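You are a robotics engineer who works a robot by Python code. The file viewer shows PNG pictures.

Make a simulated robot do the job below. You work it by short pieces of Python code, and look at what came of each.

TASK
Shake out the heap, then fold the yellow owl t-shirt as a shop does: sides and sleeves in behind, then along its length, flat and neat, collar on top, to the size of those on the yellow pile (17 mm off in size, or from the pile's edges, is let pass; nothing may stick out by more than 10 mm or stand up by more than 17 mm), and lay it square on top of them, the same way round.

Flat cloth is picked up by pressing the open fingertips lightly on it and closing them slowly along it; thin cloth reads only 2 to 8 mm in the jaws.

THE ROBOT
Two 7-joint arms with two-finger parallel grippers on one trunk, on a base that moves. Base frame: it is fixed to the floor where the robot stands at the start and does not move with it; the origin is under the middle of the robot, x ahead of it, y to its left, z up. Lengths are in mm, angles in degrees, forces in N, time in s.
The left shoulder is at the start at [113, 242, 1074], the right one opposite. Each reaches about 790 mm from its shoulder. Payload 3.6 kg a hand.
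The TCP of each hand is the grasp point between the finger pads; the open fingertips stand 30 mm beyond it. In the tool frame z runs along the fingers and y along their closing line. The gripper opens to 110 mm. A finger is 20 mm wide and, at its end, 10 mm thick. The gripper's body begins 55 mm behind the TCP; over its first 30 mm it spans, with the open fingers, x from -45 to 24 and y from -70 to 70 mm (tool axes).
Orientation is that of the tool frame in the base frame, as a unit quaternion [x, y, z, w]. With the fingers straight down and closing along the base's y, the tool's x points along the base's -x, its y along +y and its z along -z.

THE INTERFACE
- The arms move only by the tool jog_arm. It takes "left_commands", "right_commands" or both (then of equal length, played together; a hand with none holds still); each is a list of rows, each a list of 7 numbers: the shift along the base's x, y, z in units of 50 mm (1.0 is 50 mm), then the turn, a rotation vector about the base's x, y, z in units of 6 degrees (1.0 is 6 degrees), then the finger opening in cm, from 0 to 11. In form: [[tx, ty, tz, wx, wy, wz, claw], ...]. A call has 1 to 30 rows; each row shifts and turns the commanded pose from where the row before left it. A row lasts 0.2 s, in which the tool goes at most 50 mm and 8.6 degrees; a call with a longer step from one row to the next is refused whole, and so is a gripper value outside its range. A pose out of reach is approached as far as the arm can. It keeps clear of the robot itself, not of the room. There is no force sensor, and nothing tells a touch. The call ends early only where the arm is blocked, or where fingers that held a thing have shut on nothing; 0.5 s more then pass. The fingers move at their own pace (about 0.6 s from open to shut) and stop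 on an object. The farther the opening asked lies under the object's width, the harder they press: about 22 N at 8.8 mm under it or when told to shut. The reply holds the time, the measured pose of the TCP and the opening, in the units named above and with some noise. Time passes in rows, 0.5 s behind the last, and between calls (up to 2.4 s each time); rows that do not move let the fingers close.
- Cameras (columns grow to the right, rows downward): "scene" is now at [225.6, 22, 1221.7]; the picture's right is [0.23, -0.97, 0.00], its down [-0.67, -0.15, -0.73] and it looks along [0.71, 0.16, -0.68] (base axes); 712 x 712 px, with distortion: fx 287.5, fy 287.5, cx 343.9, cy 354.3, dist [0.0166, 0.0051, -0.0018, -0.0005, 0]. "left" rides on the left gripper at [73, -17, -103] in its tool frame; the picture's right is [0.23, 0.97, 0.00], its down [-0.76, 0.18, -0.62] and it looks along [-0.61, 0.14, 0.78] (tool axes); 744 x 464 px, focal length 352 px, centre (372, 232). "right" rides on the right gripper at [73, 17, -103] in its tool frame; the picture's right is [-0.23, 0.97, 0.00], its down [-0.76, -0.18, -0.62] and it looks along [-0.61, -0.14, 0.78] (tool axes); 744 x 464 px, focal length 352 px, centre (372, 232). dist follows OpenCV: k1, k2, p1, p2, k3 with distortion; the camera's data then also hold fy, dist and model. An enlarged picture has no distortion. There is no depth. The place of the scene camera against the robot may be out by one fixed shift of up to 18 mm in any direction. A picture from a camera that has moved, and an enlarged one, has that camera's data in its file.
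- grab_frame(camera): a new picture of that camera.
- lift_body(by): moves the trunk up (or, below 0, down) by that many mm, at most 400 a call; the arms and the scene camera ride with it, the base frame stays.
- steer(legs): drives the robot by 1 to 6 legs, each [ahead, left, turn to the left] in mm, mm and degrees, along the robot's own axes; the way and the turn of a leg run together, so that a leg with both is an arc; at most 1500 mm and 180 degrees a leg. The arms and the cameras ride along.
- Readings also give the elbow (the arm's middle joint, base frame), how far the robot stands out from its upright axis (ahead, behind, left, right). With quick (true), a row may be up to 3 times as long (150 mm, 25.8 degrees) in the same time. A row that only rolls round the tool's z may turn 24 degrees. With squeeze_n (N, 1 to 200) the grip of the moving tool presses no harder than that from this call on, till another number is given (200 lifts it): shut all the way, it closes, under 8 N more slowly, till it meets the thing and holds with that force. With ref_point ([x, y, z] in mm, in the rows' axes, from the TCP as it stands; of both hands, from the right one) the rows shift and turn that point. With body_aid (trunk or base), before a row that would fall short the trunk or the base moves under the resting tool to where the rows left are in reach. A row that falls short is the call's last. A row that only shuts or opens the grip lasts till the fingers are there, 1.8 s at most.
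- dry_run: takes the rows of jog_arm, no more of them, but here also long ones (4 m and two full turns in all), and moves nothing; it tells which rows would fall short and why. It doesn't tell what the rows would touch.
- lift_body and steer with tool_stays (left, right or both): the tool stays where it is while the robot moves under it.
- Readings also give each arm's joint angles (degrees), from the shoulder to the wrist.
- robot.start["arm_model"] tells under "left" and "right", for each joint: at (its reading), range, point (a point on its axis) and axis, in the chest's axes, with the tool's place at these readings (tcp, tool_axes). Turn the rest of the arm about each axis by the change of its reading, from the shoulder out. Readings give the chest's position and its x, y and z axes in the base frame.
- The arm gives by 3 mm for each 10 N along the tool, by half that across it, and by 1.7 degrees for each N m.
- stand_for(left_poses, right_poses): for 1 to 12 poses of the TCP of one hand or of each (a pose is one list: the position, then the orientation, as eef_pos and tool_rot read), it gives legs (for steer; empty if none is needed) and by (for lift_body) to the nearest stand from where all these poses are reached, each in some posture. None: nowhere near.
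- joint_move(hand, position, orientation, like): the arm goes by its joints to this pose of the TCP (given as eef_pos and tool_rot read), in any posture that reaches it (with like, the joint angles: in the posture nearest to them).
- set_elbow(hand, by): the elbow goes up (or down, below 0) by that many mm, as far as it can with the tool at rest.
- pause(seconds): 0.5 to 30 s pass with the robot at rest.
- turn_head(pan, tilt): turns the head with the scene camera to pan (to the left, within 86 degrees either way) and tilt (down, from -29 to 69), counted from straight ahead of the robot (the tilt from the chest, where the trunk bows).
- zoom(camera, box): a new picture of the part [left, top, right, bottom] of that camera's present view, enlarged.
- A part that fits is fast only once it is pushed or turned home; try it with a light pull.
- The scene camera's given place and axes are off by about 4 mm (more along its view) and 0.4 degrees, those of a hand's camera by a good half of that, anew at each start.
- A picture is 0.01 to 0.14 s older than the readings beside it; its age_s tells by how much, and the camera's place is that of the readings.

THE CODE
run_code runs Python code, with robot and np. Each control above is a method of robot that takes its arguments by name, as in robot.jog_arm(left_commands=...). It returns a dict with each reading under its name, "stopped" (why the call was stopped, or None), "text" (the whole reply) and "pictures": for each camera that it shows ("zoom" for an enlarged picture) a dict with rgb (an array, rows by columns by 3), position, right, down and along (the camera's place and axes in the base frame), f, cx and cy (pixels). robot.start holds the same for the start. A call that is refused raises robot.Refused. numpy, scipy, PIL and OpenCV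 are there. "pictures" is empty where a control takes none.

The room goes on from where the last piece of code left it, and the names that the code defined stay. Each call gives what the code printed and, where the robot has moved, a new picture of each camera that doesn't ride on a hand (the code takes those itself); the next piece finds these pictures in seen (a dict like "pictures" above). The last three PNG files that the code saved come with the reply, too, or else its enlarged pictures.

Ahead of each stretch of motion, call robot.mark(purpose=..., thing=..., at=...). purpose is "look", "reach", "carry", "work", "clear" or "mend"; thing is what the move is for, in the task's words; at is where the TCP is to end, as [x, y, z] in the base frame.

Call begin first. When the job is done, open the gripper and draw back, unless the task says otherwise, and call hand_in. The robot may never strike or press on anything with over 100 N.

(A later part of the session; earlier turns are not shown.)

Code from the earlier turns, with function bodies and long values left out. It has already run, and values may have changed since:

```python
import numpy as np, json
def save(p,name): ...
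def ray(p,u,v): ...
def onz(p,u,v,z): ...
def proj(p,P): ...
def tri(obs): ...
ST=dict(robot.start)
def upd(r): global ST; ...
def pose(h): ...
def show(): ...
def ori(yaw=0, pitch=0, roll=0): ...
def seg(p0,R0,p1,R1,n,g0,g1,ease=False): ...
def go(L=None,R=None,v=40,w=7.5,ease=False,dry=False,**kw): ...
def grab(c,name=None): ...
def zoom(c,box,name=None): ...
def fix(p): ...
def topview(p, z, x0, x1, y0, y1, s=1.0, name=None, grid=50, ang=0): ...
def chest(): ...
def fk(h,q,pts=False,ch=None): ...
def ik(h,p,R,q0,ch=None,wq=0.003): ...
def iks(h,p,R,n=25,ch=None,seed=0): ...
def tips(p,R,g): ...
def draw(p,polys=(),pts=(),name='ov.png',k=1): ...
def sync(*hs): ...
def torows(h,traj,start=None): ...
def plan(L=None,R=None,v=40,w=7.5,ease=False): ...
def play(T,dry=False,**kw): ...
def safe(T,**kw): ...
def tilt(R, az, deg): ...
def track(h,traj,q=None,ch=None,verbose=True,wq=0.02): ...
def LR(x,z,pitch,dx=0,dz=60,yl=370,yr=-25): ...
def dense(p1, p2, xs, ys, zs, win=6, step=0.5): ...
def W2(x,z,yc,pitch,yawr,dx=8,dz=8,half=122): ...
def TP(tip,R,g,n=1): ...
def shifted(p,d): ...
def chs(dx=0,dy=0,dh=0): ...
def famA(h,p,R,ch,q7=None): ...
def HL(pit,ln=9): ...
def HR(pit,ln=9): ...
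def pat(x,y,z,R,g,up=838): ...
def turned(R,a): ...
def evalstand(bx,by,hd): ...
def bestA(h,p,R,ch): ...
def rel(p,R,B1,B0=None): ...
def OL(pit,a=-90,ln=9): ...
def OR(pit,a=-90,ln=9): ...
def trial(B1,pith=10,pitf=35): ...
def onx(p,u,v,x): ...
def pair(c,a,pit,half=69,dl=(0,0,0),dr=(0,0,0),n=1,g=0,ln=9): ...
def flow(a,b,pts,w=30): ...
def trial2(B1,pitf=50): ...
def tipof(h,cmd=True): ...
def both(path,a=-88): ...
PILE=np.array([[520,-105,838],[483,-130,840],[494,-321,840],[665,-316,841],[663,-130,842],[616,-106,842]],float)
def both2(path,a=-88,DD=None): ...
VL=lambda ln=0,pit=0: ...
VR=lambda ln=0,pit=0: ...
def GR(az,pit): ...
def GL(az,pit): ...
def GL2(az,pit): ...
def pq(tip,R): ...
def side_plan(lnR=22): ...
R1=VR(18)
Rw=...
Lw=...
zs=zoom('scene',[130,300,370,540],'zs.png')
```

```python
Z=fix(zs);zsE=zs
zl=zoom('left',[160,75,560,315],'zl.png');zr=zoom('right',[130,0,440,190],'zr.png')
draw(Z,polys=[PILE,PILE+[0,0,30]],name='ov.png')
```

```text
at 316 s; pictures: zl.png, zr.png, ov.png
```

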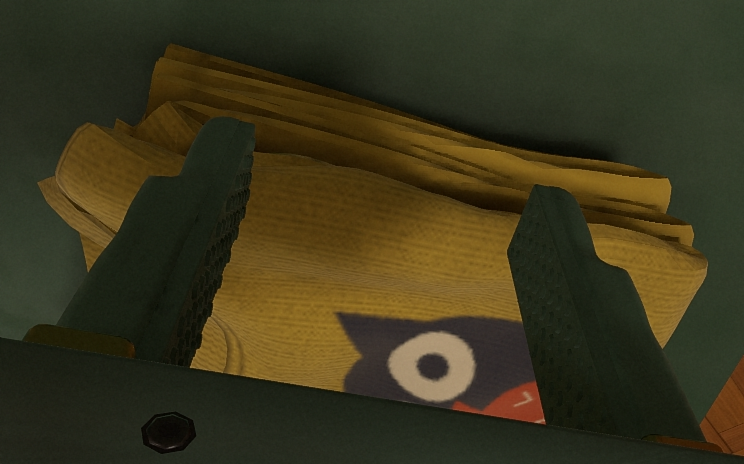

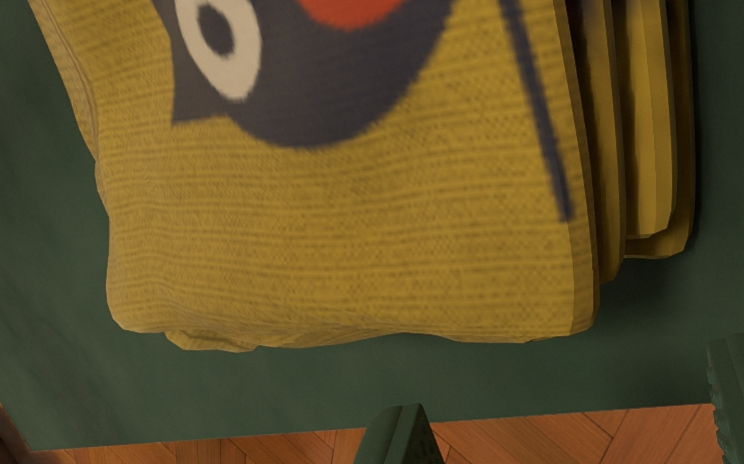

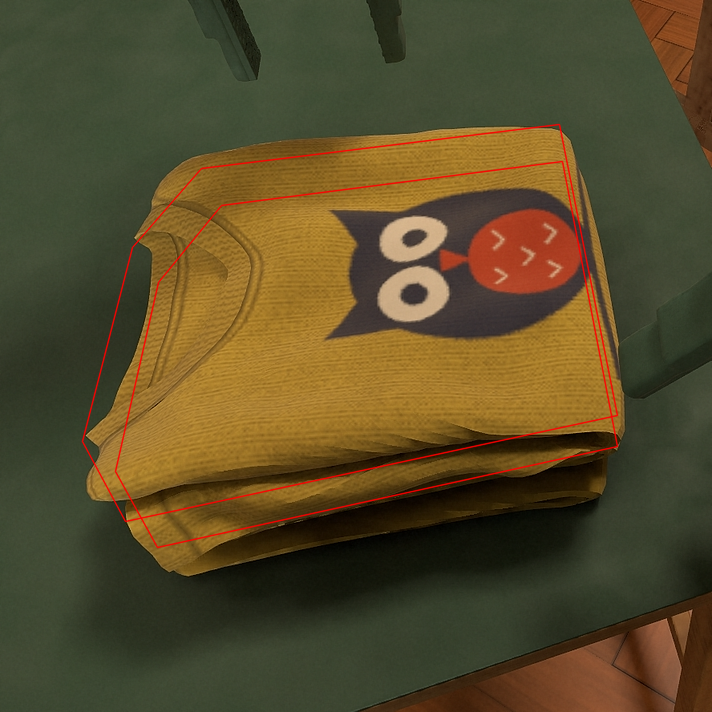

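```python
print('ear n',tri([(Z,324,340),(zr,172,125)]),'ear f',tri([(Z,328,209),(zl,334,312)]))
print('eye n',tri([(Z,413,294),(zr,217,30)]),'eye f',tri([(Z,412,239),(zl,432,367)]),'chev f',tri([(Z,556,231),(zl,532,400)]))
print('branch n',tri([(Z,618,378),(zr,567,220)]))
print('tip f',tri([(Z,133,238),(zl,37,183)]),'sh f',tri([(Z,187,159),(zl,88,124)]),'sh n',tri([(Z,97,500),(zr,125,328)]),'tip n',tri([(Z,86,435),(zr,96,165)]))
print('fold f',tri([(Z,562,131),(zl,707,262)]),'fold n',tri([(Z,619,440),(zr,592,325)]))
print('hem n',tri([(Z,168,571),(zr,245,351)]),tri([(Z,127,510),(zr,166,335)]))
for z in (845,855): print('R',z,[onz(zr,u,v,z).round()[:2].tolist() for u,v in((185,348),(245,351),(300,348),(410,334),(520,343))])
for z in (850,860,870,880): print('L',z,[onz(zl,u,v,z).round()[:2].tolist() for u,v in((118,120),(170,102),(90,124),(180,155),(290,154),(400,184),(480,209),(600,225),(700,252))])
print('pile top',[onz(zl,u,v,838).round()[:2].tolist() for u,v in((691,226),(600,208),(450,172),(330,135),(185,101))])
for z in (865,875,885): print('Z',z,[onz(Z,u,v,z).round()[:2].tolist() for u,v in((190,158),(250,145),(300,139),(365,135),(450,128),(555,128))])
xs=np.arange(500,680,20);ys=np.arange(-130,-311,-20)
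d=dense(Z,zl,xs[4:],ys,np.arange(850,900,1.0),win=8,step=.6)
print('    ',ys)
for x,row in zip(xs[4:],d): print(x,' '.join('%3d%s'%(z,' ' if c>.35 else '?') for c,z in row))
d=dense(Z,zr,xs[:4],ys,np.arange(850,900,1.0),win=8,step=.6)
for x,row in zip(xs[:4],d): print(x,' '.join('%3d%s'%(z,' ' if c>.35 else '?') for c,z in row))
```

```text
ear n (array([ 552.9, -198.1,  866.7]), [0.4, 0.4]) ear f (array([ 624.9, -194.7,  870.8]), [1.6, 1.6])
eye n (array([ 568.9, -237.7,  869.2]), [0.2, 0.2]) eye f (array([ 603.4, -235.3,  865.2]), [1.3, 1.3]) chev f (array([ 593. , -293.8,  861.3]), [14.0, 14.0])
branch n (array([ 516.9, -324.4,  859.5]), [1.0, 1.0])
tip f (array([637.8, -93.7, 853.1]), [0.4, 0.4]) sh f (array([ 672.7, -118.3,  870.7]), [2.6, 2.6]) sh n (array([ 495.4, -115.7,  867.7]), [1.1, 1.1]) tip n (array([545.7, -84. , 835.2]), [4.4, 4.4])
fold f (array([ 668.5, -315. ,  858.8]), [3.3, 3.3]) fold n (array([ 491.8, -320.6,  853. ]), [1.2, 1.2])
hem n (array([ 475.5, -133.5,  836. ]), [1.2, 1.2]) (array([ 491.1, -125.2,  860.1]), [0.5, 0.5])
R 845 [[480.0, -104.0], [480.0, -148.0], [482.0, -184.0], [487.0, -244.0], [485.0, -287.0]]
R 855 [[484.0, -125.0], [484.0, -166.0], [485.0, -200.0], [491.0, -256.0], [489.0, -297.0]]
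L 850 [[664.0, -117.0], [674.0, -132.0], [661.0, -109.0], [657.0, -136.0], [667.0, -169.0], [665.0, -205.0], [663.0, -233.0], [668.0, -274.0], [666.0, -313.0]]
L 860 [[670.0, -120.0], [679.0, -134.0], [666.0, -112.0], [663.0, -138.0], [672.0, -169.0], [670.0, -203.0], [668.0, -230.0], [673.0, -269.0], [672.0, -306.0]]
L 870 [[675.0, -123.0], [683.0, -137.0], [672.0, -116.0], [669.0, -140.0], [677.0, -170.0], [676.0, -202.0], [674.0, -227.0], [678.0, -264.0], [677.0, -299.0]]
L 880 [[680.0, -126.0], [688.0, -139.0], [677.0, -119.0], [674.0, -142.0], [682.0, -170.0], [681.0, -200.0], [679.0, -224.0], [683.0, -259.0], [682.0, -291.0]]
pile top [[669.0, -313.0], [668.0, -278.0], [668.0, -222.0], [670.0, -180.0], [670.0, -134.0]]
Z 865 [[678.0, -120.0], [683.0, -150.0], [683.0, -176.0], [680.0, -211.0], [678.0, -257.0], [668.0, -314.0]]
Z 875 [[668.0, -125.0], [672.0, -154.0], [673.0, -180.0], [670.0, -214.0], [668.0, -258.0], [658.0, -314.0]]
Z 885 [[658.0, -130.0], [662.0, -159.0], [662.0, -184.0], [660.0, -216.0], [657.0, -260.0], [648.0, -313.0]]
     [-130 -150 -170 -190 -210 -230 -250 -270 -290 -310]
580 855? 864? 869? 890? 857? 860? 894? 858? 875? 879?
600 881? 866? 863? 886? 850  885  888? 899? 880? 866?
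620 895? 888? 866? 883? 868? 864  866? 895? 859? 871?
640 867? 862? 850? 886? 898? 897? 873? 888? 878? 854?
660 895? 865? 871? 863? 876? 867? 861? 871? 893? 851?
500 866  875? 878  877? 883? 874  871? 866? 865  860 
520 886? 850? 855? 855? 858  853? 894? 864? 874  885?
540 885? 865? 872? 856? 869? 870  871  868  863  859?
560 859? 853? 863  870? 867  869  870  869? 868? 872?
at 316 s; pictures: none, as the robot has not moved
```

```python
robot.mark(purpose='work',thing='top half of the yellow owl t-shirt: draw it back to the length of the pile',at=[508,-212,890])
Rw=[TP([515,-240,905],VR(9,8),95,4)]
Lw=[TP([668,-192,903],VL(5),95,4)]
safe(plan(L=Lw,R=Rw));prF1=grab('right');plF1=grab('left')
Rw=[TP([520,-194,888],VR(9),108,3)]
Lw=[TP([654,-189,886],VL(9),108,3)]
safe(plan(L=Lw,R=Rw));prF2=grab('right','r0.png');plF2=grab('left','l0.png')
Rw=[TP([520,-194,861],VR(9),108,3),TP([520,-194,861],VR(9),108,1),TP([513,-212,861],VR(9),108,6),TP([513,-212,861],VR(9),108,1)]
Lw=[TP([654,-189,858],VL(9),108,3),TP([654,-189,858],VL(9),108,1),TP([647,-207,858],VL(9),108,6),TP([647,-207,858],VL(9),108,1)]
safe(plan(L=Lw,R=Rw));show()
pl=grab('left','l.png'); pr=grab('right','r.png')
```

```text
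dry: every row is in reach
dry: every row is in reach
dry: every row is in reach
left [ 651.4 -206.7  887.6] z [-0.16 -0.01 -0.99] y [ 0.03 -1.    0.  ] w 107.9 elb [583.1, 68.1, 1073.7] q [105.4, 41.2, -89.7, 102.8, -117.7, 112.4, 41.6]
right [ 507.9 -212.8  890.6] z [ 0.16  0.01 -0.99] y [ 0.04 -1.   -0.  ] w 108.5 elb [446.1, -469.1, 1214.1] q [136.0, -16.2, -110.0, 100.4, -91.7, 69.5, 73.1]
t 320.4 base [119.6, -252.1, -14.8] chest [212.7, -274.9, 1077.7] head [5.0, 48.0]
at 320 s; pictures: scene, l0.png, l.png, r.png
```

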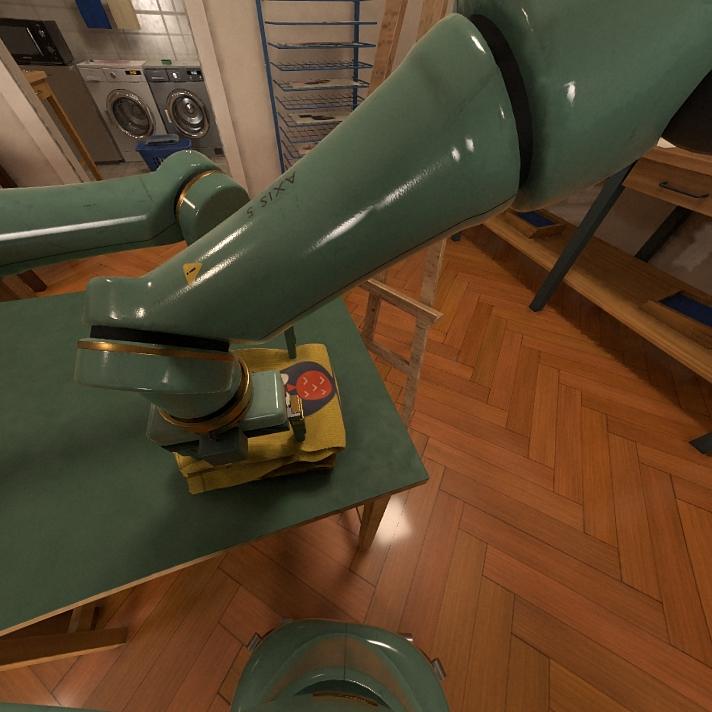

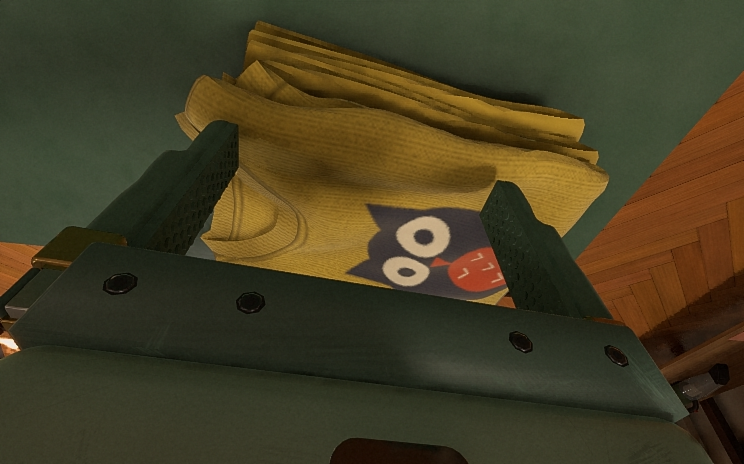

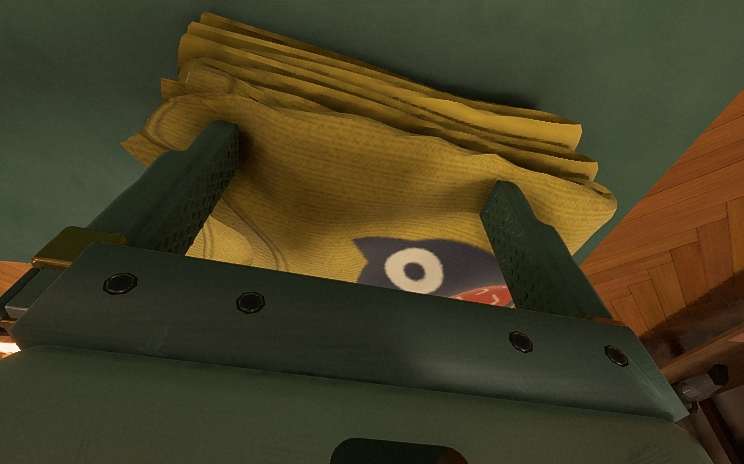

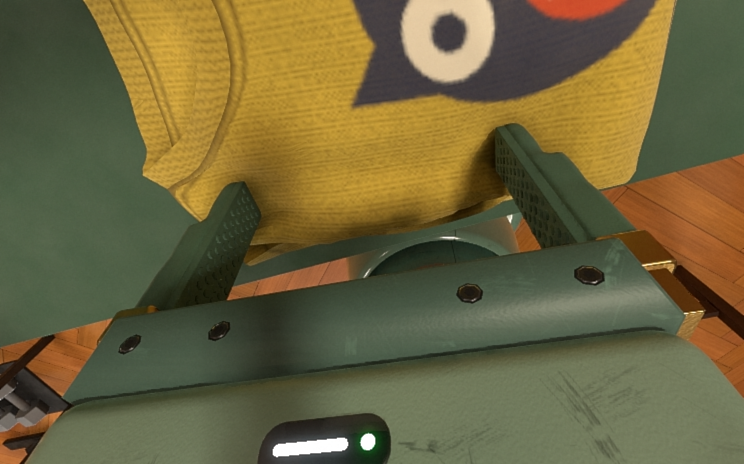

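```python
zs=zoom('scene',[130,300,370,540],'zs.png');Z=fix(zs)
for z in (850,860,870): print(z,'R',[onz(pr,u,v,z).round()[:2].tolist() for u,v in((143,175),(120,80),(85,0),(630,183),(655,90),(673,0),(352,106))],'L',[onz(pl,u,v,z).round()[:2].tolist() for u,v in((121,144),(170,98),(162,80),(616,205),(580,248),(354,238))])
print('before',tri([(plF1,0,0),(plF2,0,0)])[0]*0,[onz(plF2,u,v,z).round().tolist() for u,v,z in((175,115,853),(203,76,870),(608,178,857),(365,204,871))])
```

```text
850 R [[529.0, -105.0], [569.0, -117.0], [597.0, -119.0], [486.0, -326.0], [525.0, -330.0], [556.0, -330.0], [542.0, -209.0]] L [[627.0, -100.0], [655.0, -124.0], [662.0, -122.0], [656.0, -327.0], [624.0, -332.0], [596.0, -211.0]]
860 R [[532.0, -113.0], [569.0, -124.0], [595.0, -126.0], [491.0, -320.0], [528.0, -323.0], [557.0, -323.0], [543.0, -211.0]] L [[635.0, -106.0], [662.0, -129.0], [668.0, -127.0], [663.0, -317.0], [633.0, -321.0], [607.0, -209.0]]
870 R [[534.0, -121.0], [569.0, -131.0], [593.0, -133.0], [496.0, -314.0], [531.0, -316.0], [557.0, -317.0], [545.0, -212.0]] L [[644.0, -113.0], [668.0, -134.0], [674.0, -132.0], [669.0, -306.0], [642.0, -310.0], [618.0, -207.0]]
before [ 0. -0.  0.] [[638.0, -94.0, 853.0], [671.0, -116.0, 870.0], [666.0, -313.0, 857.0], [624.0, -194.0, 871.0]]
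at 320 s; pictures: zs.png
```

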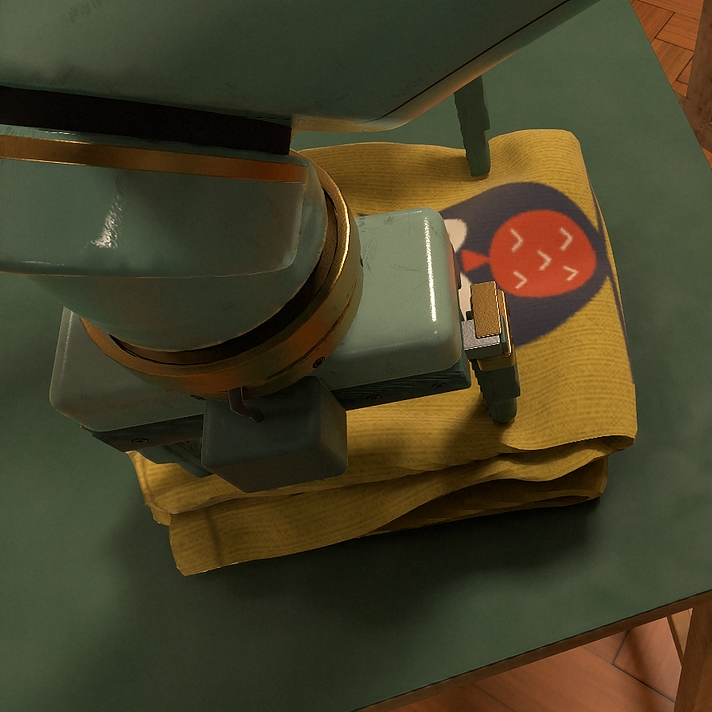

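```python
robot.mark(purpose='reach',thing='fold end of the yellow owl t-shirt',at=[515,-378,910])
safe(plan(L=[TP([647,-207,880],VL(9),108,2),TP([649,-225,900],VL(9),90,2)],R=[TP([513,-212,884],VR(9),108,2),TP([514,-235,903],VR(9,5),90,2)]))
prG1=grab('right');plG1=grab('left')
safe(plan(L=[TP([650,-262,905],VL(9,4),70,2)],R=[TP([515,-270,907],VR(9,10),70,2)]))
prG2=grab('right');plG2=grab('left')
safe(plan(L=[TP([652,-352,890],VL(9,15),14,4)],R=[TP([518,-358,892],VR(9,30),14,4)]));show()
pl=grab('left','l.png'); pr=grab('right','r.png');zs=zoom('scene',[130,300,370,540],'zs.png')
```

```text
dry: every row is in reach
dry: every row is in reach
dry: every row is in reach
left [ 656.6 -359.3  918.9] z [-0.17  0.25 -0.95] y [ 0.04 -0.97 -0.26] w 13.9 elb [588.0, -134.8, 1119.2] q [114.5, 3.1, -100.2, 65.4, -116.7, 126.9, 34.2]
right [ 512.4 -374.   917.1] z [ 0.15  0.5  -0.85] y [ 0.03 -0.87 -0.5 ] w 13.9 elb [382.1, -726.1, 1163.0] q [126.6, 34.1, -111.5, 127.7, -94.1, 47.7, 62.8]
t 324.1 base [119.6, -251.9, -14.8] chest [212.7, -274.7, 1077.9] head [5.0, 48.0]
at 324 s; pictures: scene, l.png, r.png, zs.png
```

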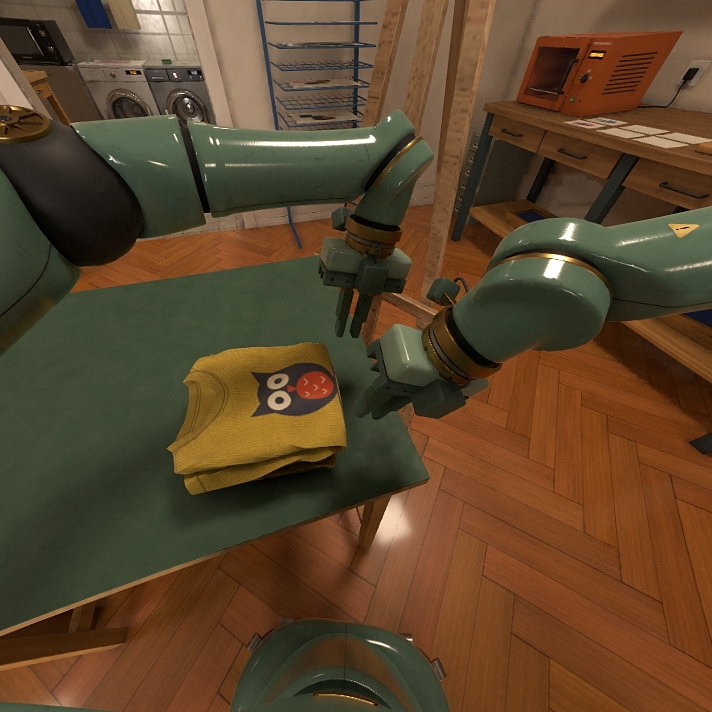

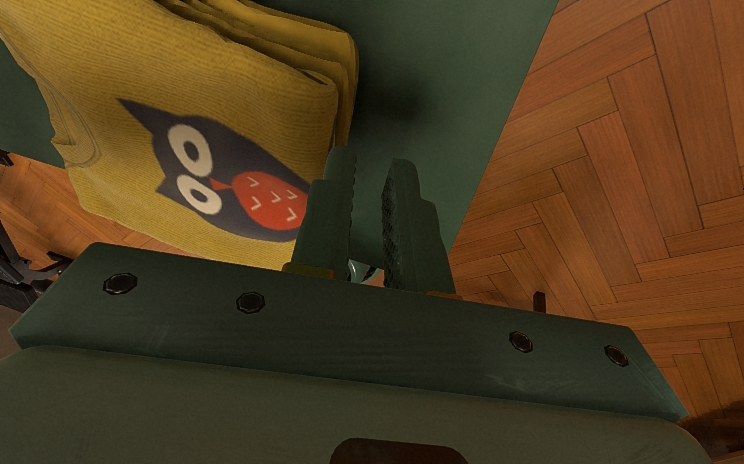

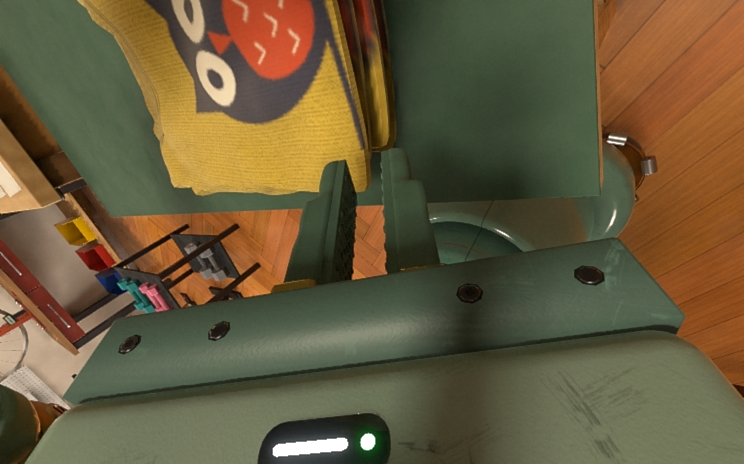

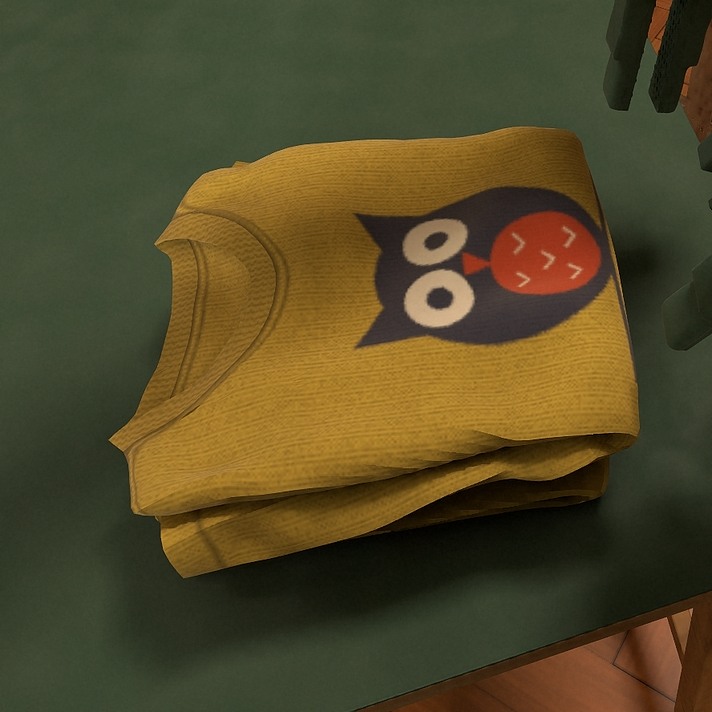

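```python
Z=fix(zs);zsG=zs
zl=zoom('left',[0,0,400,280],'zl.png');zr=zoom('right',[70,0,420,220],'zr.png')
draw(Z,polys=[PILE,PILE+[0,0,25]],name='ov.png')
```

```text
at 324 s; pictures: zl.png, zr.png, ov.png
```

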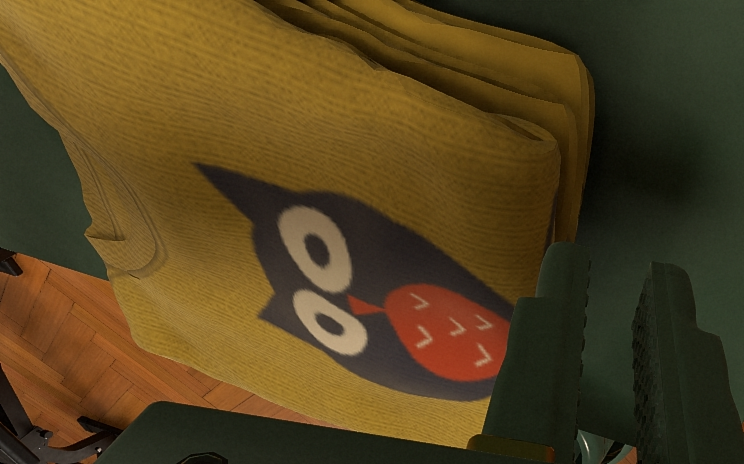

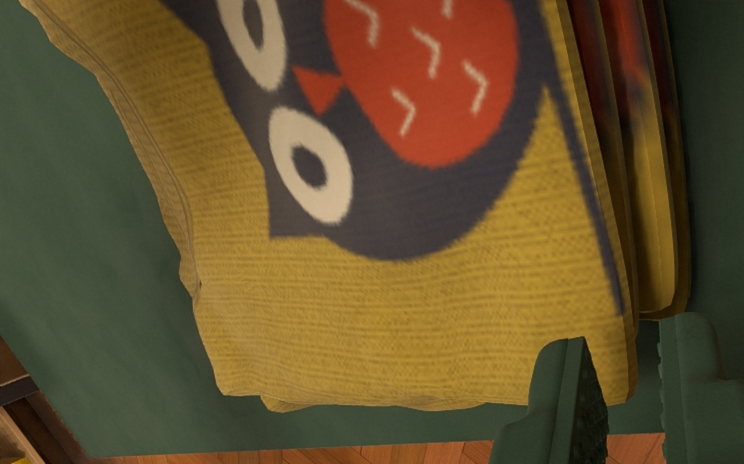

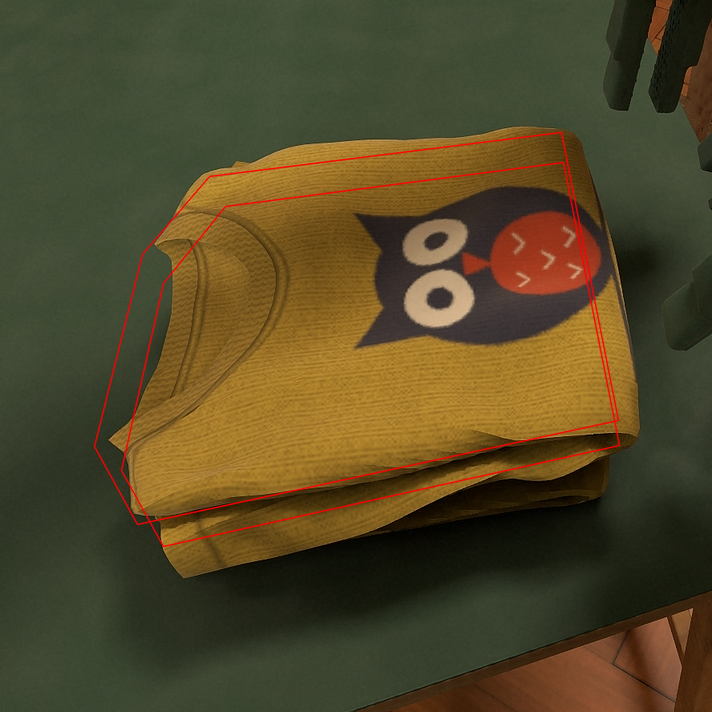

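```python
print('ear n',tri([(Z,354,349),(zr,271,239)]),'ear f',tri([(Z,354,213),(zl,193,162)]))
print('chev',tri([(Z,581,269),(zr,484,84)]),tri([(Z,529,277),(zr,413,108)]),tri([(Z,575,234),(zl,492,325)]))
print('tip n',tri([(Z,109,439),(zl,85,234)]),tri([(Z,109,439),(zr,180,272)]),'sh n',tri([(Z,133,513),(zr,222,394)]),tri([(Z,133,513),(zl,138,346)]))
print('hem n',tri([(Z,183,577),(zr,277,412)]),tri([(Z,158,518),(zr,261,396)]))
print('fold n',tri([(Z,636,441),(zr,628,400)]),'fold f',tri([(Z,573,132),(zl,557,145)]))
for z in (845,855): print('R',z,[onz(zr,u,v,z).round()[:2].tolist() for u,v in((277,412),(320,405),(400,408),(440,411),(500,404),(636,370),(622,250),(585,80))])
for z in (865,875,885): print('Z',z,[onz(Z,u,v,z).round()[:2].tolist() for u,v in((155,243),(205,173),(240,161),(300,145),(365,139),(450,137),(520,127))])
for z in (835,845): print('Zn',z,[onz(Z,u,v,z).round()[:2].tolist() for u,v in((183,577),(280,552),(370,532),(430,505),(490,482),(550,480),(610,455))])
for p1,p2,xs in((prG1,prG2,np.arange(490,600,15)),(plG1,plG2,np.arange(595,680,15))):
    ys=np.arange(-125,-326,-20);d=dense(p1,p2,xs,ys,np.arange(840,900,1.0),win=8,step=.6)
    print('    ',ys)
    for x,row in zip(xs,d): print(x,' '.join('%3d%s'%(z,' ' if c>.5 else '?') for c,z in row))
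save(prG1,'a.png');save(prG2,'b.png');save(plG2,'c.png')
```

```text
ear n (array([ 546.6, -209.7,  865.9]), [0.2, 0.2]) ear f (array([ 620.1, -207.9,  872.4]), [0.1, 0.1])
chev (array([ 573.5, -315.1,  865.3]), [0.6, 0.6]) (array([ 572.5, -290.2,  865.3]), [0.2, 0.2]) (array([ 595.3, -313.5,  864.5]), [1.7, 1.7])
tip n (array([ 529.6, -103.1,  847.5]), [1.3, 1.3]) (array([533.4, -99.2, 844.3]), [1.1, 1.1]) sh n (array([ 488.1, -127.5,  865.5]), [0.7, 0.7]) (array([ 485.8, -130.5,  866.2]), [2.1, 2.1])
hem n (array([ 470.5, -141. ,  850.6]), [5.8, 5.8]) (array([ 485.2, -135.7,  857.2]), [2.4, 2.4])
fold n (array([ 490.2, -326.5,  853.2]), [1.8, 1.8]) fold f (array([ 667.8, -322.3,  862. ]), [0.6, 0.6])
R 845 [[470.0, -122.0], [475.0, -158.0], [477.0, -210.0], [477.0, -233.0], [482.0, -265.0], [497.0, -324.0], [530.0, -328.0], [570.0, -327.0]]
R 855 [[476.0, -142.0], [481.0, -176.0], [483.0, -225.0], [483.0, -246.0], [488.0, -276.0], [501.0, -331.0], [533.0, -335.0], [570.0, -334.0]]
Z 865 [[623.0, -110.0], [667.0, -127.0], [673.0, -144.0], [680.0, -175.0], [678.0, -209.0], [672.0, -255.0], [673.0, -294.0]]
Z 875 [[615.0, -116.0], [657.0, -132.0], [663.0, -149.0], [670.0, -178.0], [668.0, -212.0], [662.0, -257.0], [663.0, -294.0]]
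Z 885 [[607.0, -121.0], [648.0, -137.0], [653.0, -153.0], [659.0, -182.0], [658.0, -215.0], [652.0, -258.0], [654.0, -294.0]]
Zn 835 [[471.0, -138.0], [474.0, -176.0], [476.0, -212.0], [483.0, -237.0], [489.0, -263.0], [486.0, -289.0], [492.0, -317.0]]
Zn 845 [[467.0, -143.0], [471.0, -179.0], [472.0, -215.0], [479.0, -239.0], [485.0, -264.0], [482.0, -289.0], [488.0, -316.0]]
     [-125 -145 -165 -185 -205 -225 -245 -265 -285 -305 -325]
490 867  884? 899? 889? 840? 860  878  840? 844? 892? 874?
505 862  844? 844? 854? 842  844  843  872? 845? 847? 855 
520 859  842? 843? 843  841  844  852  868? 856? 848  856 
535 858? 866  843  851  840  843  868  852  875  865? 857 
550 853  866? 868  848? 868  868  868  871  879  869  858 
565 853  854? 869  840? 866? 869  870  868  868? 870? 864?
580 852  848? 854? 840? 881? 869  863? 887? 867? 840? 840?
595 840  897? 869? 898? 878? 840? 840? 840? 840? 840? 840?
     [-125 -145 -165 -185 -205 -225 -245 -265 -285 -305 -325]
595 850? 894? 870? 859? 899? 864  866  868  862  845? 868?
610 854? 868? 848? 863? 890? 862  864  868  864  885? 878?
625 864? 870  840? 865? 860? 864  860  872  856  892? 872?
640 865  868  847  847  847  846  840? 894  877? 886? 858 
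655 861  846  872  854  854  852  841  843  842  862  858 
670 861? 882? 854  852  861  859  844  863  868  840  857
at 324 s; pictures: a.png, b.png, c.png
```

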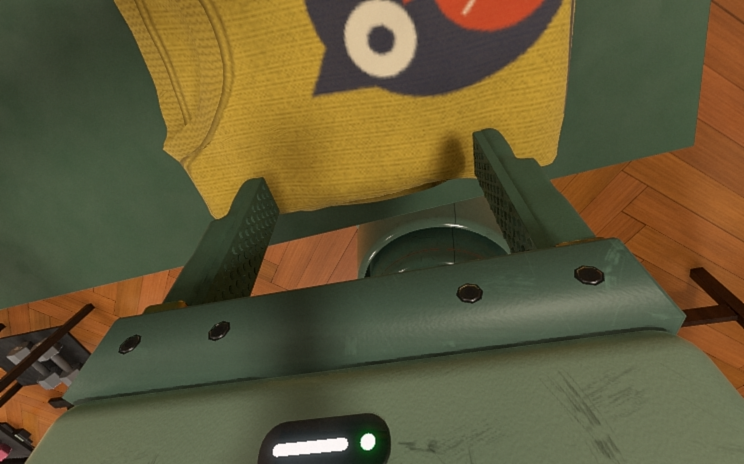

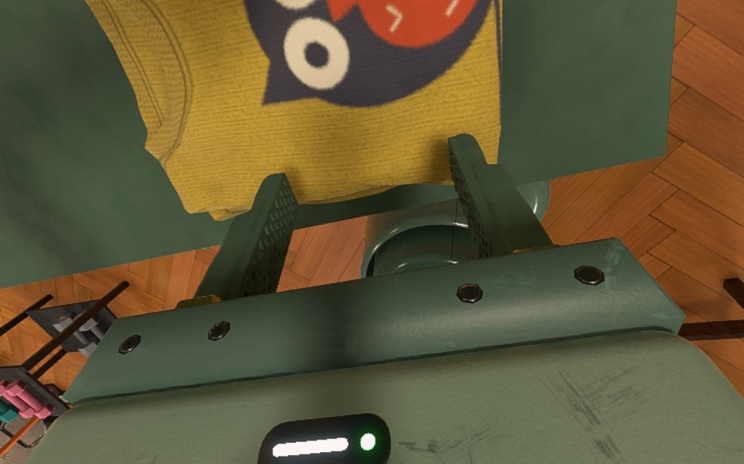

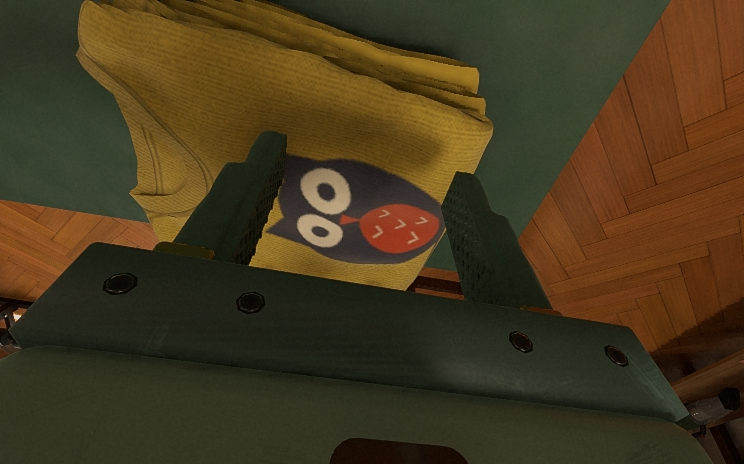

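```python
robot.mark(purpose='work',thing='fold end of the yellow owl t-shirt: nudge it flush with the pile',at=[518,-333,874])
Rw=[TP([523,-358,846],VR(9,6),12,4),TP([523,-352,844.5],VR(9,6),12,1),TP([523,-329,845.5],VR(9,6),12,6),TP([523,-329,845.5],VR(9,6),12,1)]
Lw=[TP([645,-350,843],VL(9,6),12,4),TP([645,-344,841],VL(9,6),12,1),TP([645,-324,842],VL(9,6),12,6),TP([645,-324,842],VL(9,6),12,1)]
safe(plan(L=Lw,R=Rw));show()
pl=grab('left','l.png'); pr=grab('right','r.png');zs=zoom('scene',[130,300,370,540],'zs.png')
```

```text
dry: every row is in reach
left [ 649.8 -327.7  871.8] z [-0.16  0.1  -0.98] y [ 0.04 -0.99 -0.11] w 10.8 elb [604.1, -66.9, 1075.1] q [106.0, 16.0, -93.8, 82.0, -118.6, 115.0, 44.9]
right [ 516.9 -334.1  875.3] z [ 0.15  0.11 -0.98] y [ 0.03 -0.99 -0.1 ] w 10.8 elb [439.9, -602.2, 1204.1] q [132.3, 7.9, -116.3, 118.8, -101.2, 61.7, 73.4]
t 326.9 base [119.6, -252.1, -14.8] chest [212.7, -275.3, 1077.7] head [5.0, 48.0]
at 327 s; pictures: scene, l.png, r.png, zs.png
```

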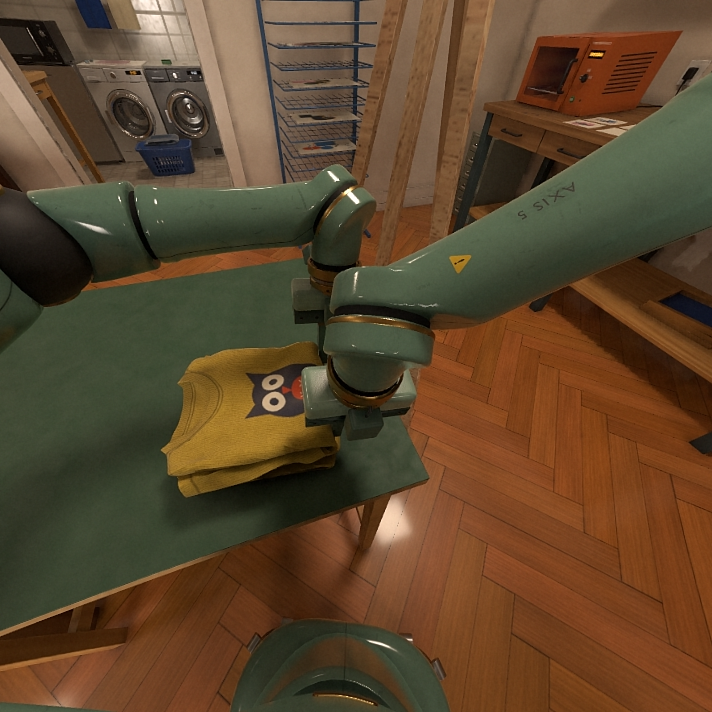

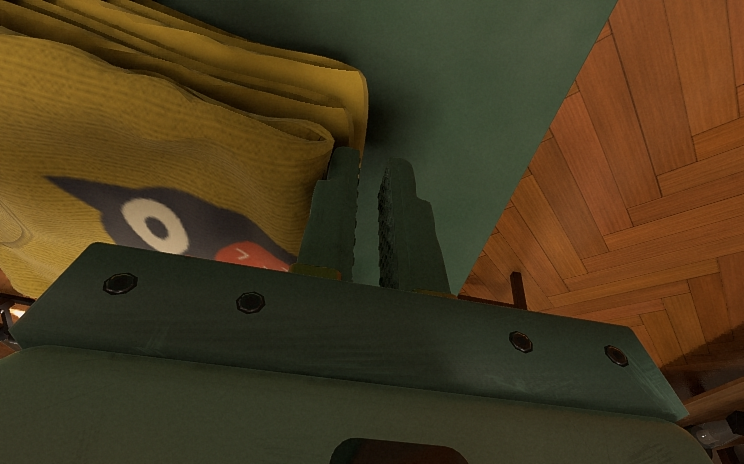

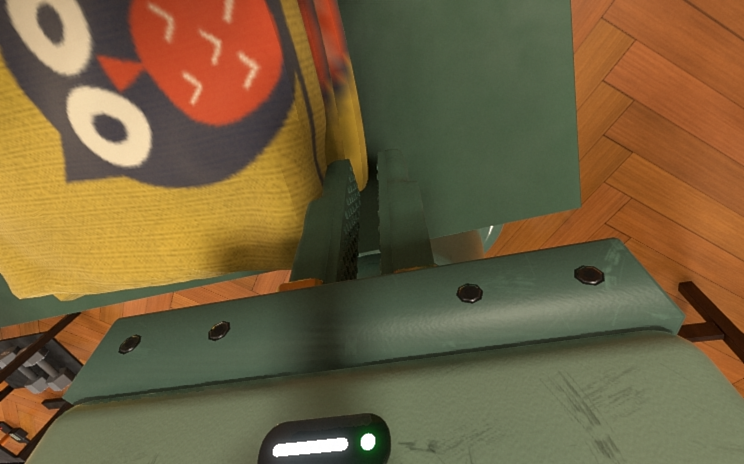

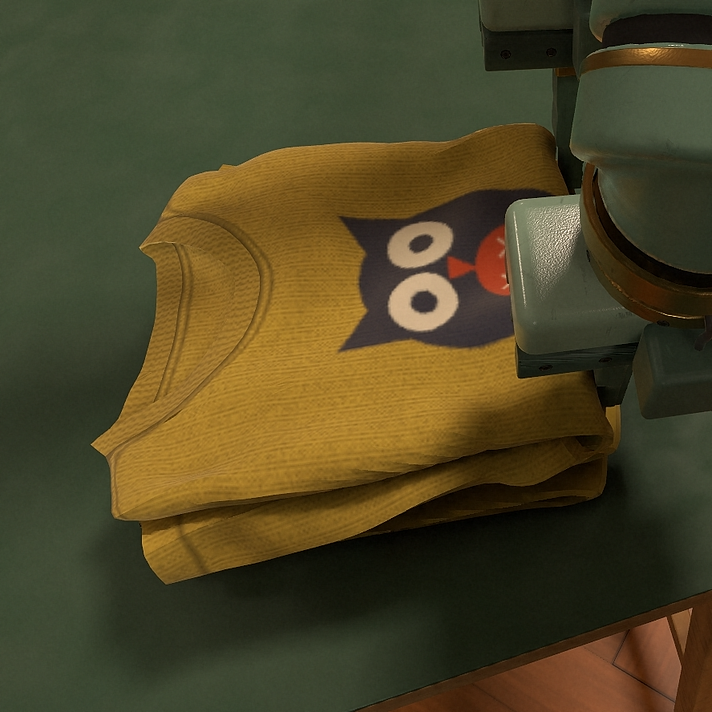

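```python
def KP(K,y,pit,g,n,az=0):
    R=GR(az,pit);M=R.as_matrix();u=M[:,1]*np.sign(M[2,1])
    return TP(np.array([K[0],y,K[1]])+(g/2+10)*u,R,g,n)
upR=[TP([520,-350,848],VR(9,6),12,2),TP([515,-352,900],VR(9,10),20,2)]
upL=[TP([645,-344,845],VL(9,6),12,2),TP([650,-344,897],VL(9,6),20,2)]
B0=ST['robot x, y, heading']
def tr(W,B1):
    return [(*rel(w[0],w[1],B1,B0),w[2],w[3]) for w in W]
for back,left in ((150,0),(180,0),(150,40),(200,40)):
    c,s=np.cos(np.radians(B0[2])),np.sin(np.radians(B0[2]))
    B1=(B0[0]-back*c-left*s,B0[1]-back*s+left*c,B0[2])
    Rw=[KP((455,885),-165,60,40,1),KP((470,846),-165,60,40,1),KP((514,850),-165,60,40,1),KP((460,870),-225,60,40,1),KP((470,846),-230,60,40,1),KP((514,850),-230,60,40,1)]
    Lw=[TP([613,-195,895],VL(5),70,1),TP([613,-195,856],VL(5),70,1)]
    T=plan(L=upL+tr(Lw,B1),R=upR+tr(Rw,B1),v=50,w=8.4);print(np.round(B1),len(T['left']),end=' ');play(T,dry=True)
```

```text
[ -25. -214.  -15.] 23 dry: every row is in reach
[ -54. -206.  -15.] 23 dry: every row is in reach
[ -15. -175.  -15.] 23 dry: every row is in reach
[ -64. -162.  -15.] 23 dry: every row is in reach
at 327 s; pictures: scene
```

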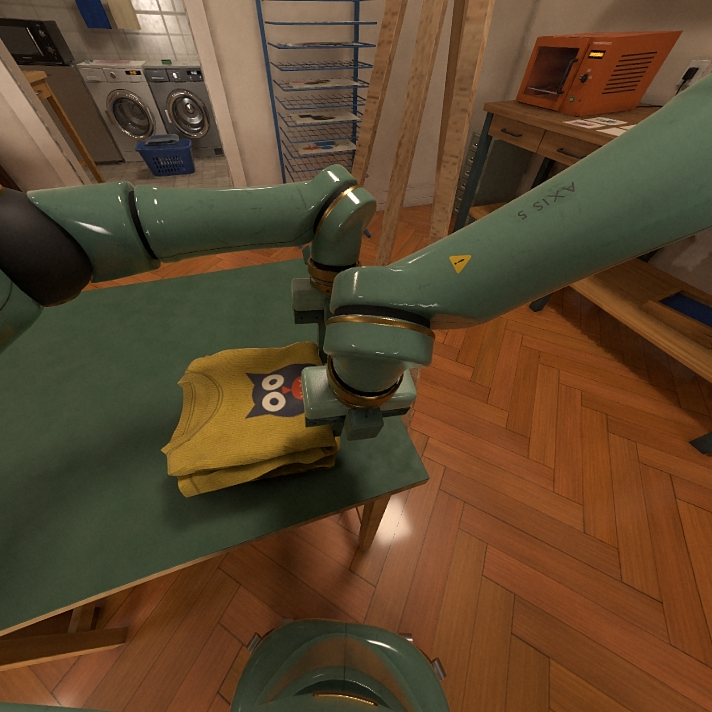

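```python
robot.mark(purpose='reach',thing='near side flap of the yellow owl t-shirt',at=[445,-165,905])
safe(plan(L=upL+[TP([640,-310,910],VL(7,4),35,2)],R=upR+[TP([510,-335,910],turned(VR(9,6),12),28,2)]))
r=upd(robot.steer(legs=[[-150,50,0]],tool_stays='left'));print(r['stopped']);sync('left','right');show()
zs=zoom('scene',[170,250,370,450],'zs.png')
```

```text
dry: every row is in reach
None
left [ 643.8 -313.8  940.3] z [-0.12  0.07 -0.99] y [ 0.03 -1.   -0.07] w 34.7 elb [477.0, -108.1, 1115.0] q [114.0, -4.0, -98.9, 36.4, -115.9, 122.4, 14.5]
right [ 406.2 -276.9  939.9] z [ 0.13  0.14 -0.98] y [ 0.24 -0.96 -0.11] w 28.2 elb [313.0, -562.1, 1236.0] q [139.1, 13.8, -110.3, 120.9, -90.7, 66.1, 53.0]
t 331.4 base [19.8, -186.4, -14.5] chest [113.8, -211.4, 1077.1] head [5.0, 48.0]
at 331 s; pictures: scene, zs.png
```

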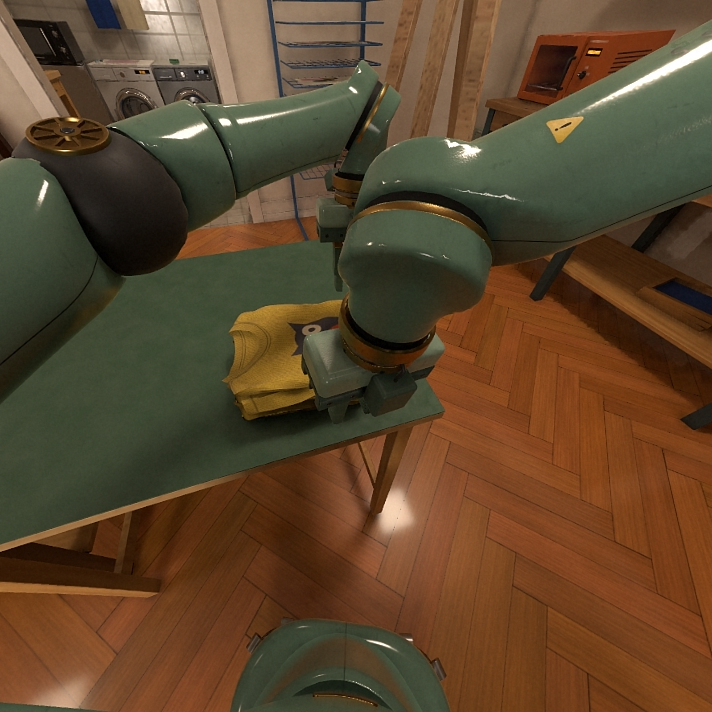

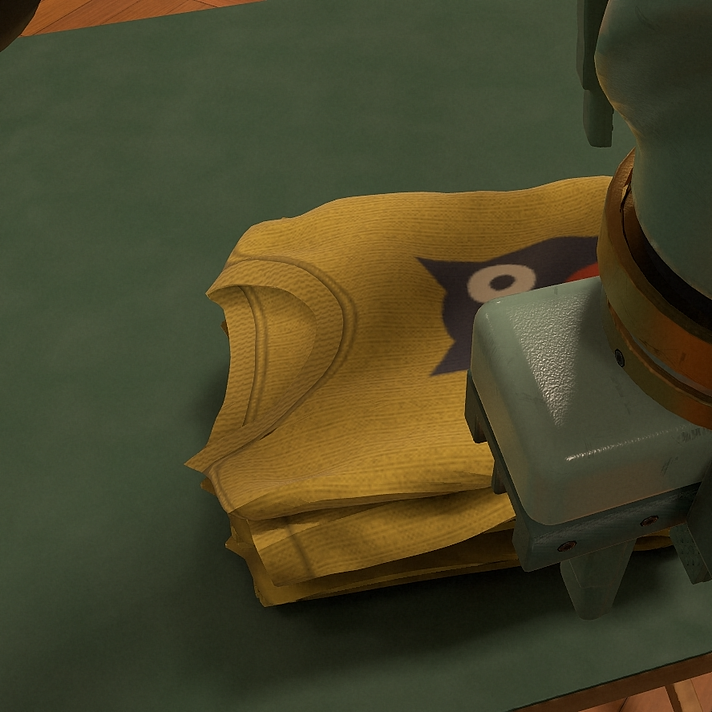

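```python
print(r['text'][-400:])
ok={}
for az in (0,10,20):
  for pit in (60,54):
    Rw=[KP((440,880),-170,pit,40,1,az),KP((468,846),-170,pit,40,1,az),KP((514,850),-170,pit,40,1,az),KP((460,870),-225,pit,40,1,az),KP((470,846),-230,pit,40,1,az),KP((514,850),-230,pit,40,1,az)]
    Lw=[TP([613,-195,895],VL(5),70,1),TP([613,-195,856],VL(5),70,1)]
    T=plan(L=Lw,R=Rw,v=50,w=8.4);print(az,pit,len(T['left']),end=' ');ok[az,pit]=play(T,dry=True)
```

```text
angles: [139.1, 13.8, -110.3, 120.9, -90.7, 66.1, 53.0]
right_elbow: [313.0, -562.1, 1236.0]
trunk travel left (down, up): [-190.0, 573.0]
robot x, y, heading: [19.8, -186.4, -14.5]
stands out: [740.0, 300.0, 300.0, 360.0]
chest position: [113.8, -211.4, 1077.1]
chest axes: [[0.9337, -0.243, -0.2632], [0.2519, 0.9677, 0.0003], [0.2546, -0.0665, 0.9648]]
head pan, tilt: [5.0, 48.0]
cut short: leg 1
0 60 18 dry: right hand would fall short: row 9, 10, 11, 12 (row 9: the arm would meet the robot's body; short by 7.0 mm and 6.0 degrees; another posture of the arm reaches the last pose; with body_aid the robot looks for a place from which the rows are in reach)
0 54 17 dry: right hand would fall short: row 10, 11 (row 10: the arm would meet the robot's body; short by 10.0 mm and 8.0 degrees; another posture of the arm reaches the last pose; with body_aid the robot looks for a place from which the rows are in reach)
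10 60 19 dry: right hand would fall short: row 10, 11, 12, 13 (row 10: the arm would meet the robot's body; short by 8.0 mm and 8.0 degrees; another posture of the arm reaches the last pose; with body_aid the robot looks for a place from which the rows are in reach)
10 54 18 dry: right hand would fall short: row 11, 12 (row 11: the arm would meet the robot's body; short by 9.0 mm and 8.0 degrees; another posture of the arm reaches the last pose; with body_aid the robot looks for a place from which the rows are in reach)
20 60 19 dry: right hand would fall short: row 11, 12, 13 (row 11: the arm would meet the robot's body; short by 8.0 mm and 8.0 degrees; another posture of the arm reaches the last pose; with body_aid the robot looks for a place from which the rows are in reach)
20 54 19 dry: right hand would fall short: row 16, 17, 18 (row 16: joint 5 at its end (1 is at the shoulder); short by 5.0 mm and 0.0 degrees; another posture of the arm reaches the last pose; with body_aid the robot looks for a place from which the rows are in reach)
at 331 s; pictures: scene
```

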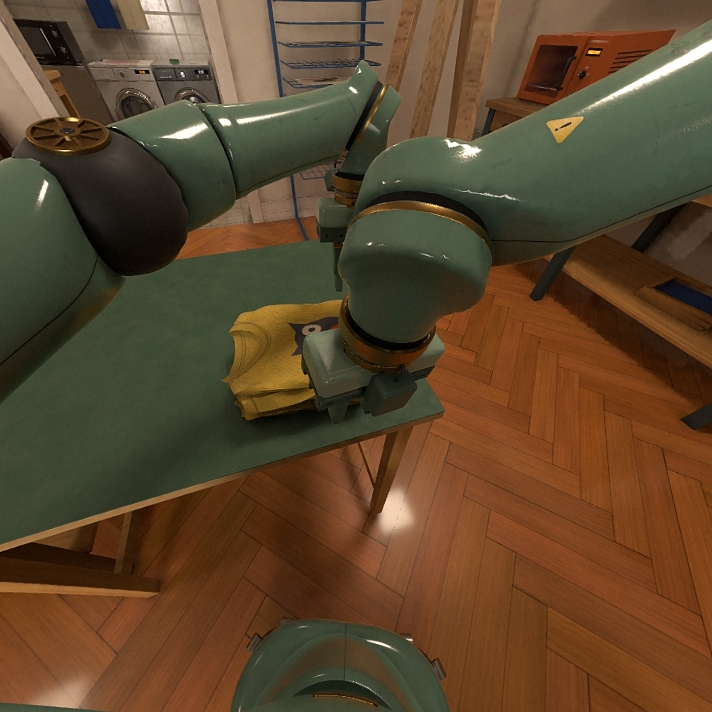

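```python
B0=ST['robot x, y, heading']
c,s=np.cos(np.radians(B0[2])),np.sin(np.radians(B0[2]))
good=None
for back,left in ((60,0),(60,20),(80,0)):
    B1=(B0[0]-back*c-left*s,B0[1]-back*s+left*c,B0[2])
    Rw=[KP((440,880),-170,60,40,1),KP((468,846),-170,60,40,1),KP((514,850),-170,60,40,1),KP((455,875),-225,60,40,1),KP((470,846),-235,60,40,1),KP((514,850),-235,60,40,1)]
    Lw=[TP([613,-195,895],VL(5),70,1),TP([613,-195,856],VL(5),70,1)]
    T=plan(L=tr(Lw,B1),R=tr(Rw,B1),v=50,w=8.4);print(np.round(B1),len(T['left']),end=' ')
    if play(T,dry=True): good=(back,left);break
print(good)
if good:
    r=upd(robot.steer(legs=[[-good[0],good[1],0]]));print(r['stopped']);sync('left','right')
    safe(plan(L=[TP([613,-195,895],VL(5),70,1)],R=[KP((452,868),-170,60,40,1)],ease=True,w=8.4));show()
    pl=grab('left','l.png'); pr=grab('right','r.png');zs=zoom('scene',[190,230,390,430],'zs.png')
```

```text
[ -38. -171.  -14.] 18 dry: every row is in reach
(60, 0)
None
dry: every row is in reach
left [ 615.6 -195.1  925.4] z [-0.09 -0.01 -1.  ] y [ 0.03 -1.    0.  ] w 69.8 elb [446.0, 27.9, 1108.2] q [112.3, 19.1, -95.3, 60.6, -116.0, 114.3, 20.3]
right [ 440.9 -169.2  908.5] z [ 0.87 -0.   -0.5 ] y [0.5  0.   0.87] w 40.3 elb [273.2, -353.0, 1226.9] q [142.3, -23.1, -123.3, 113.1, -154.0, 83.6, 27.0]
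t 336.3 base [-36.4, -173.5, -14.8] chest [55.9, -196.3, 1077.5] head [5.0, 48.0]
at 336 s; pictures: scene, l.png, r.png, zs.png
```

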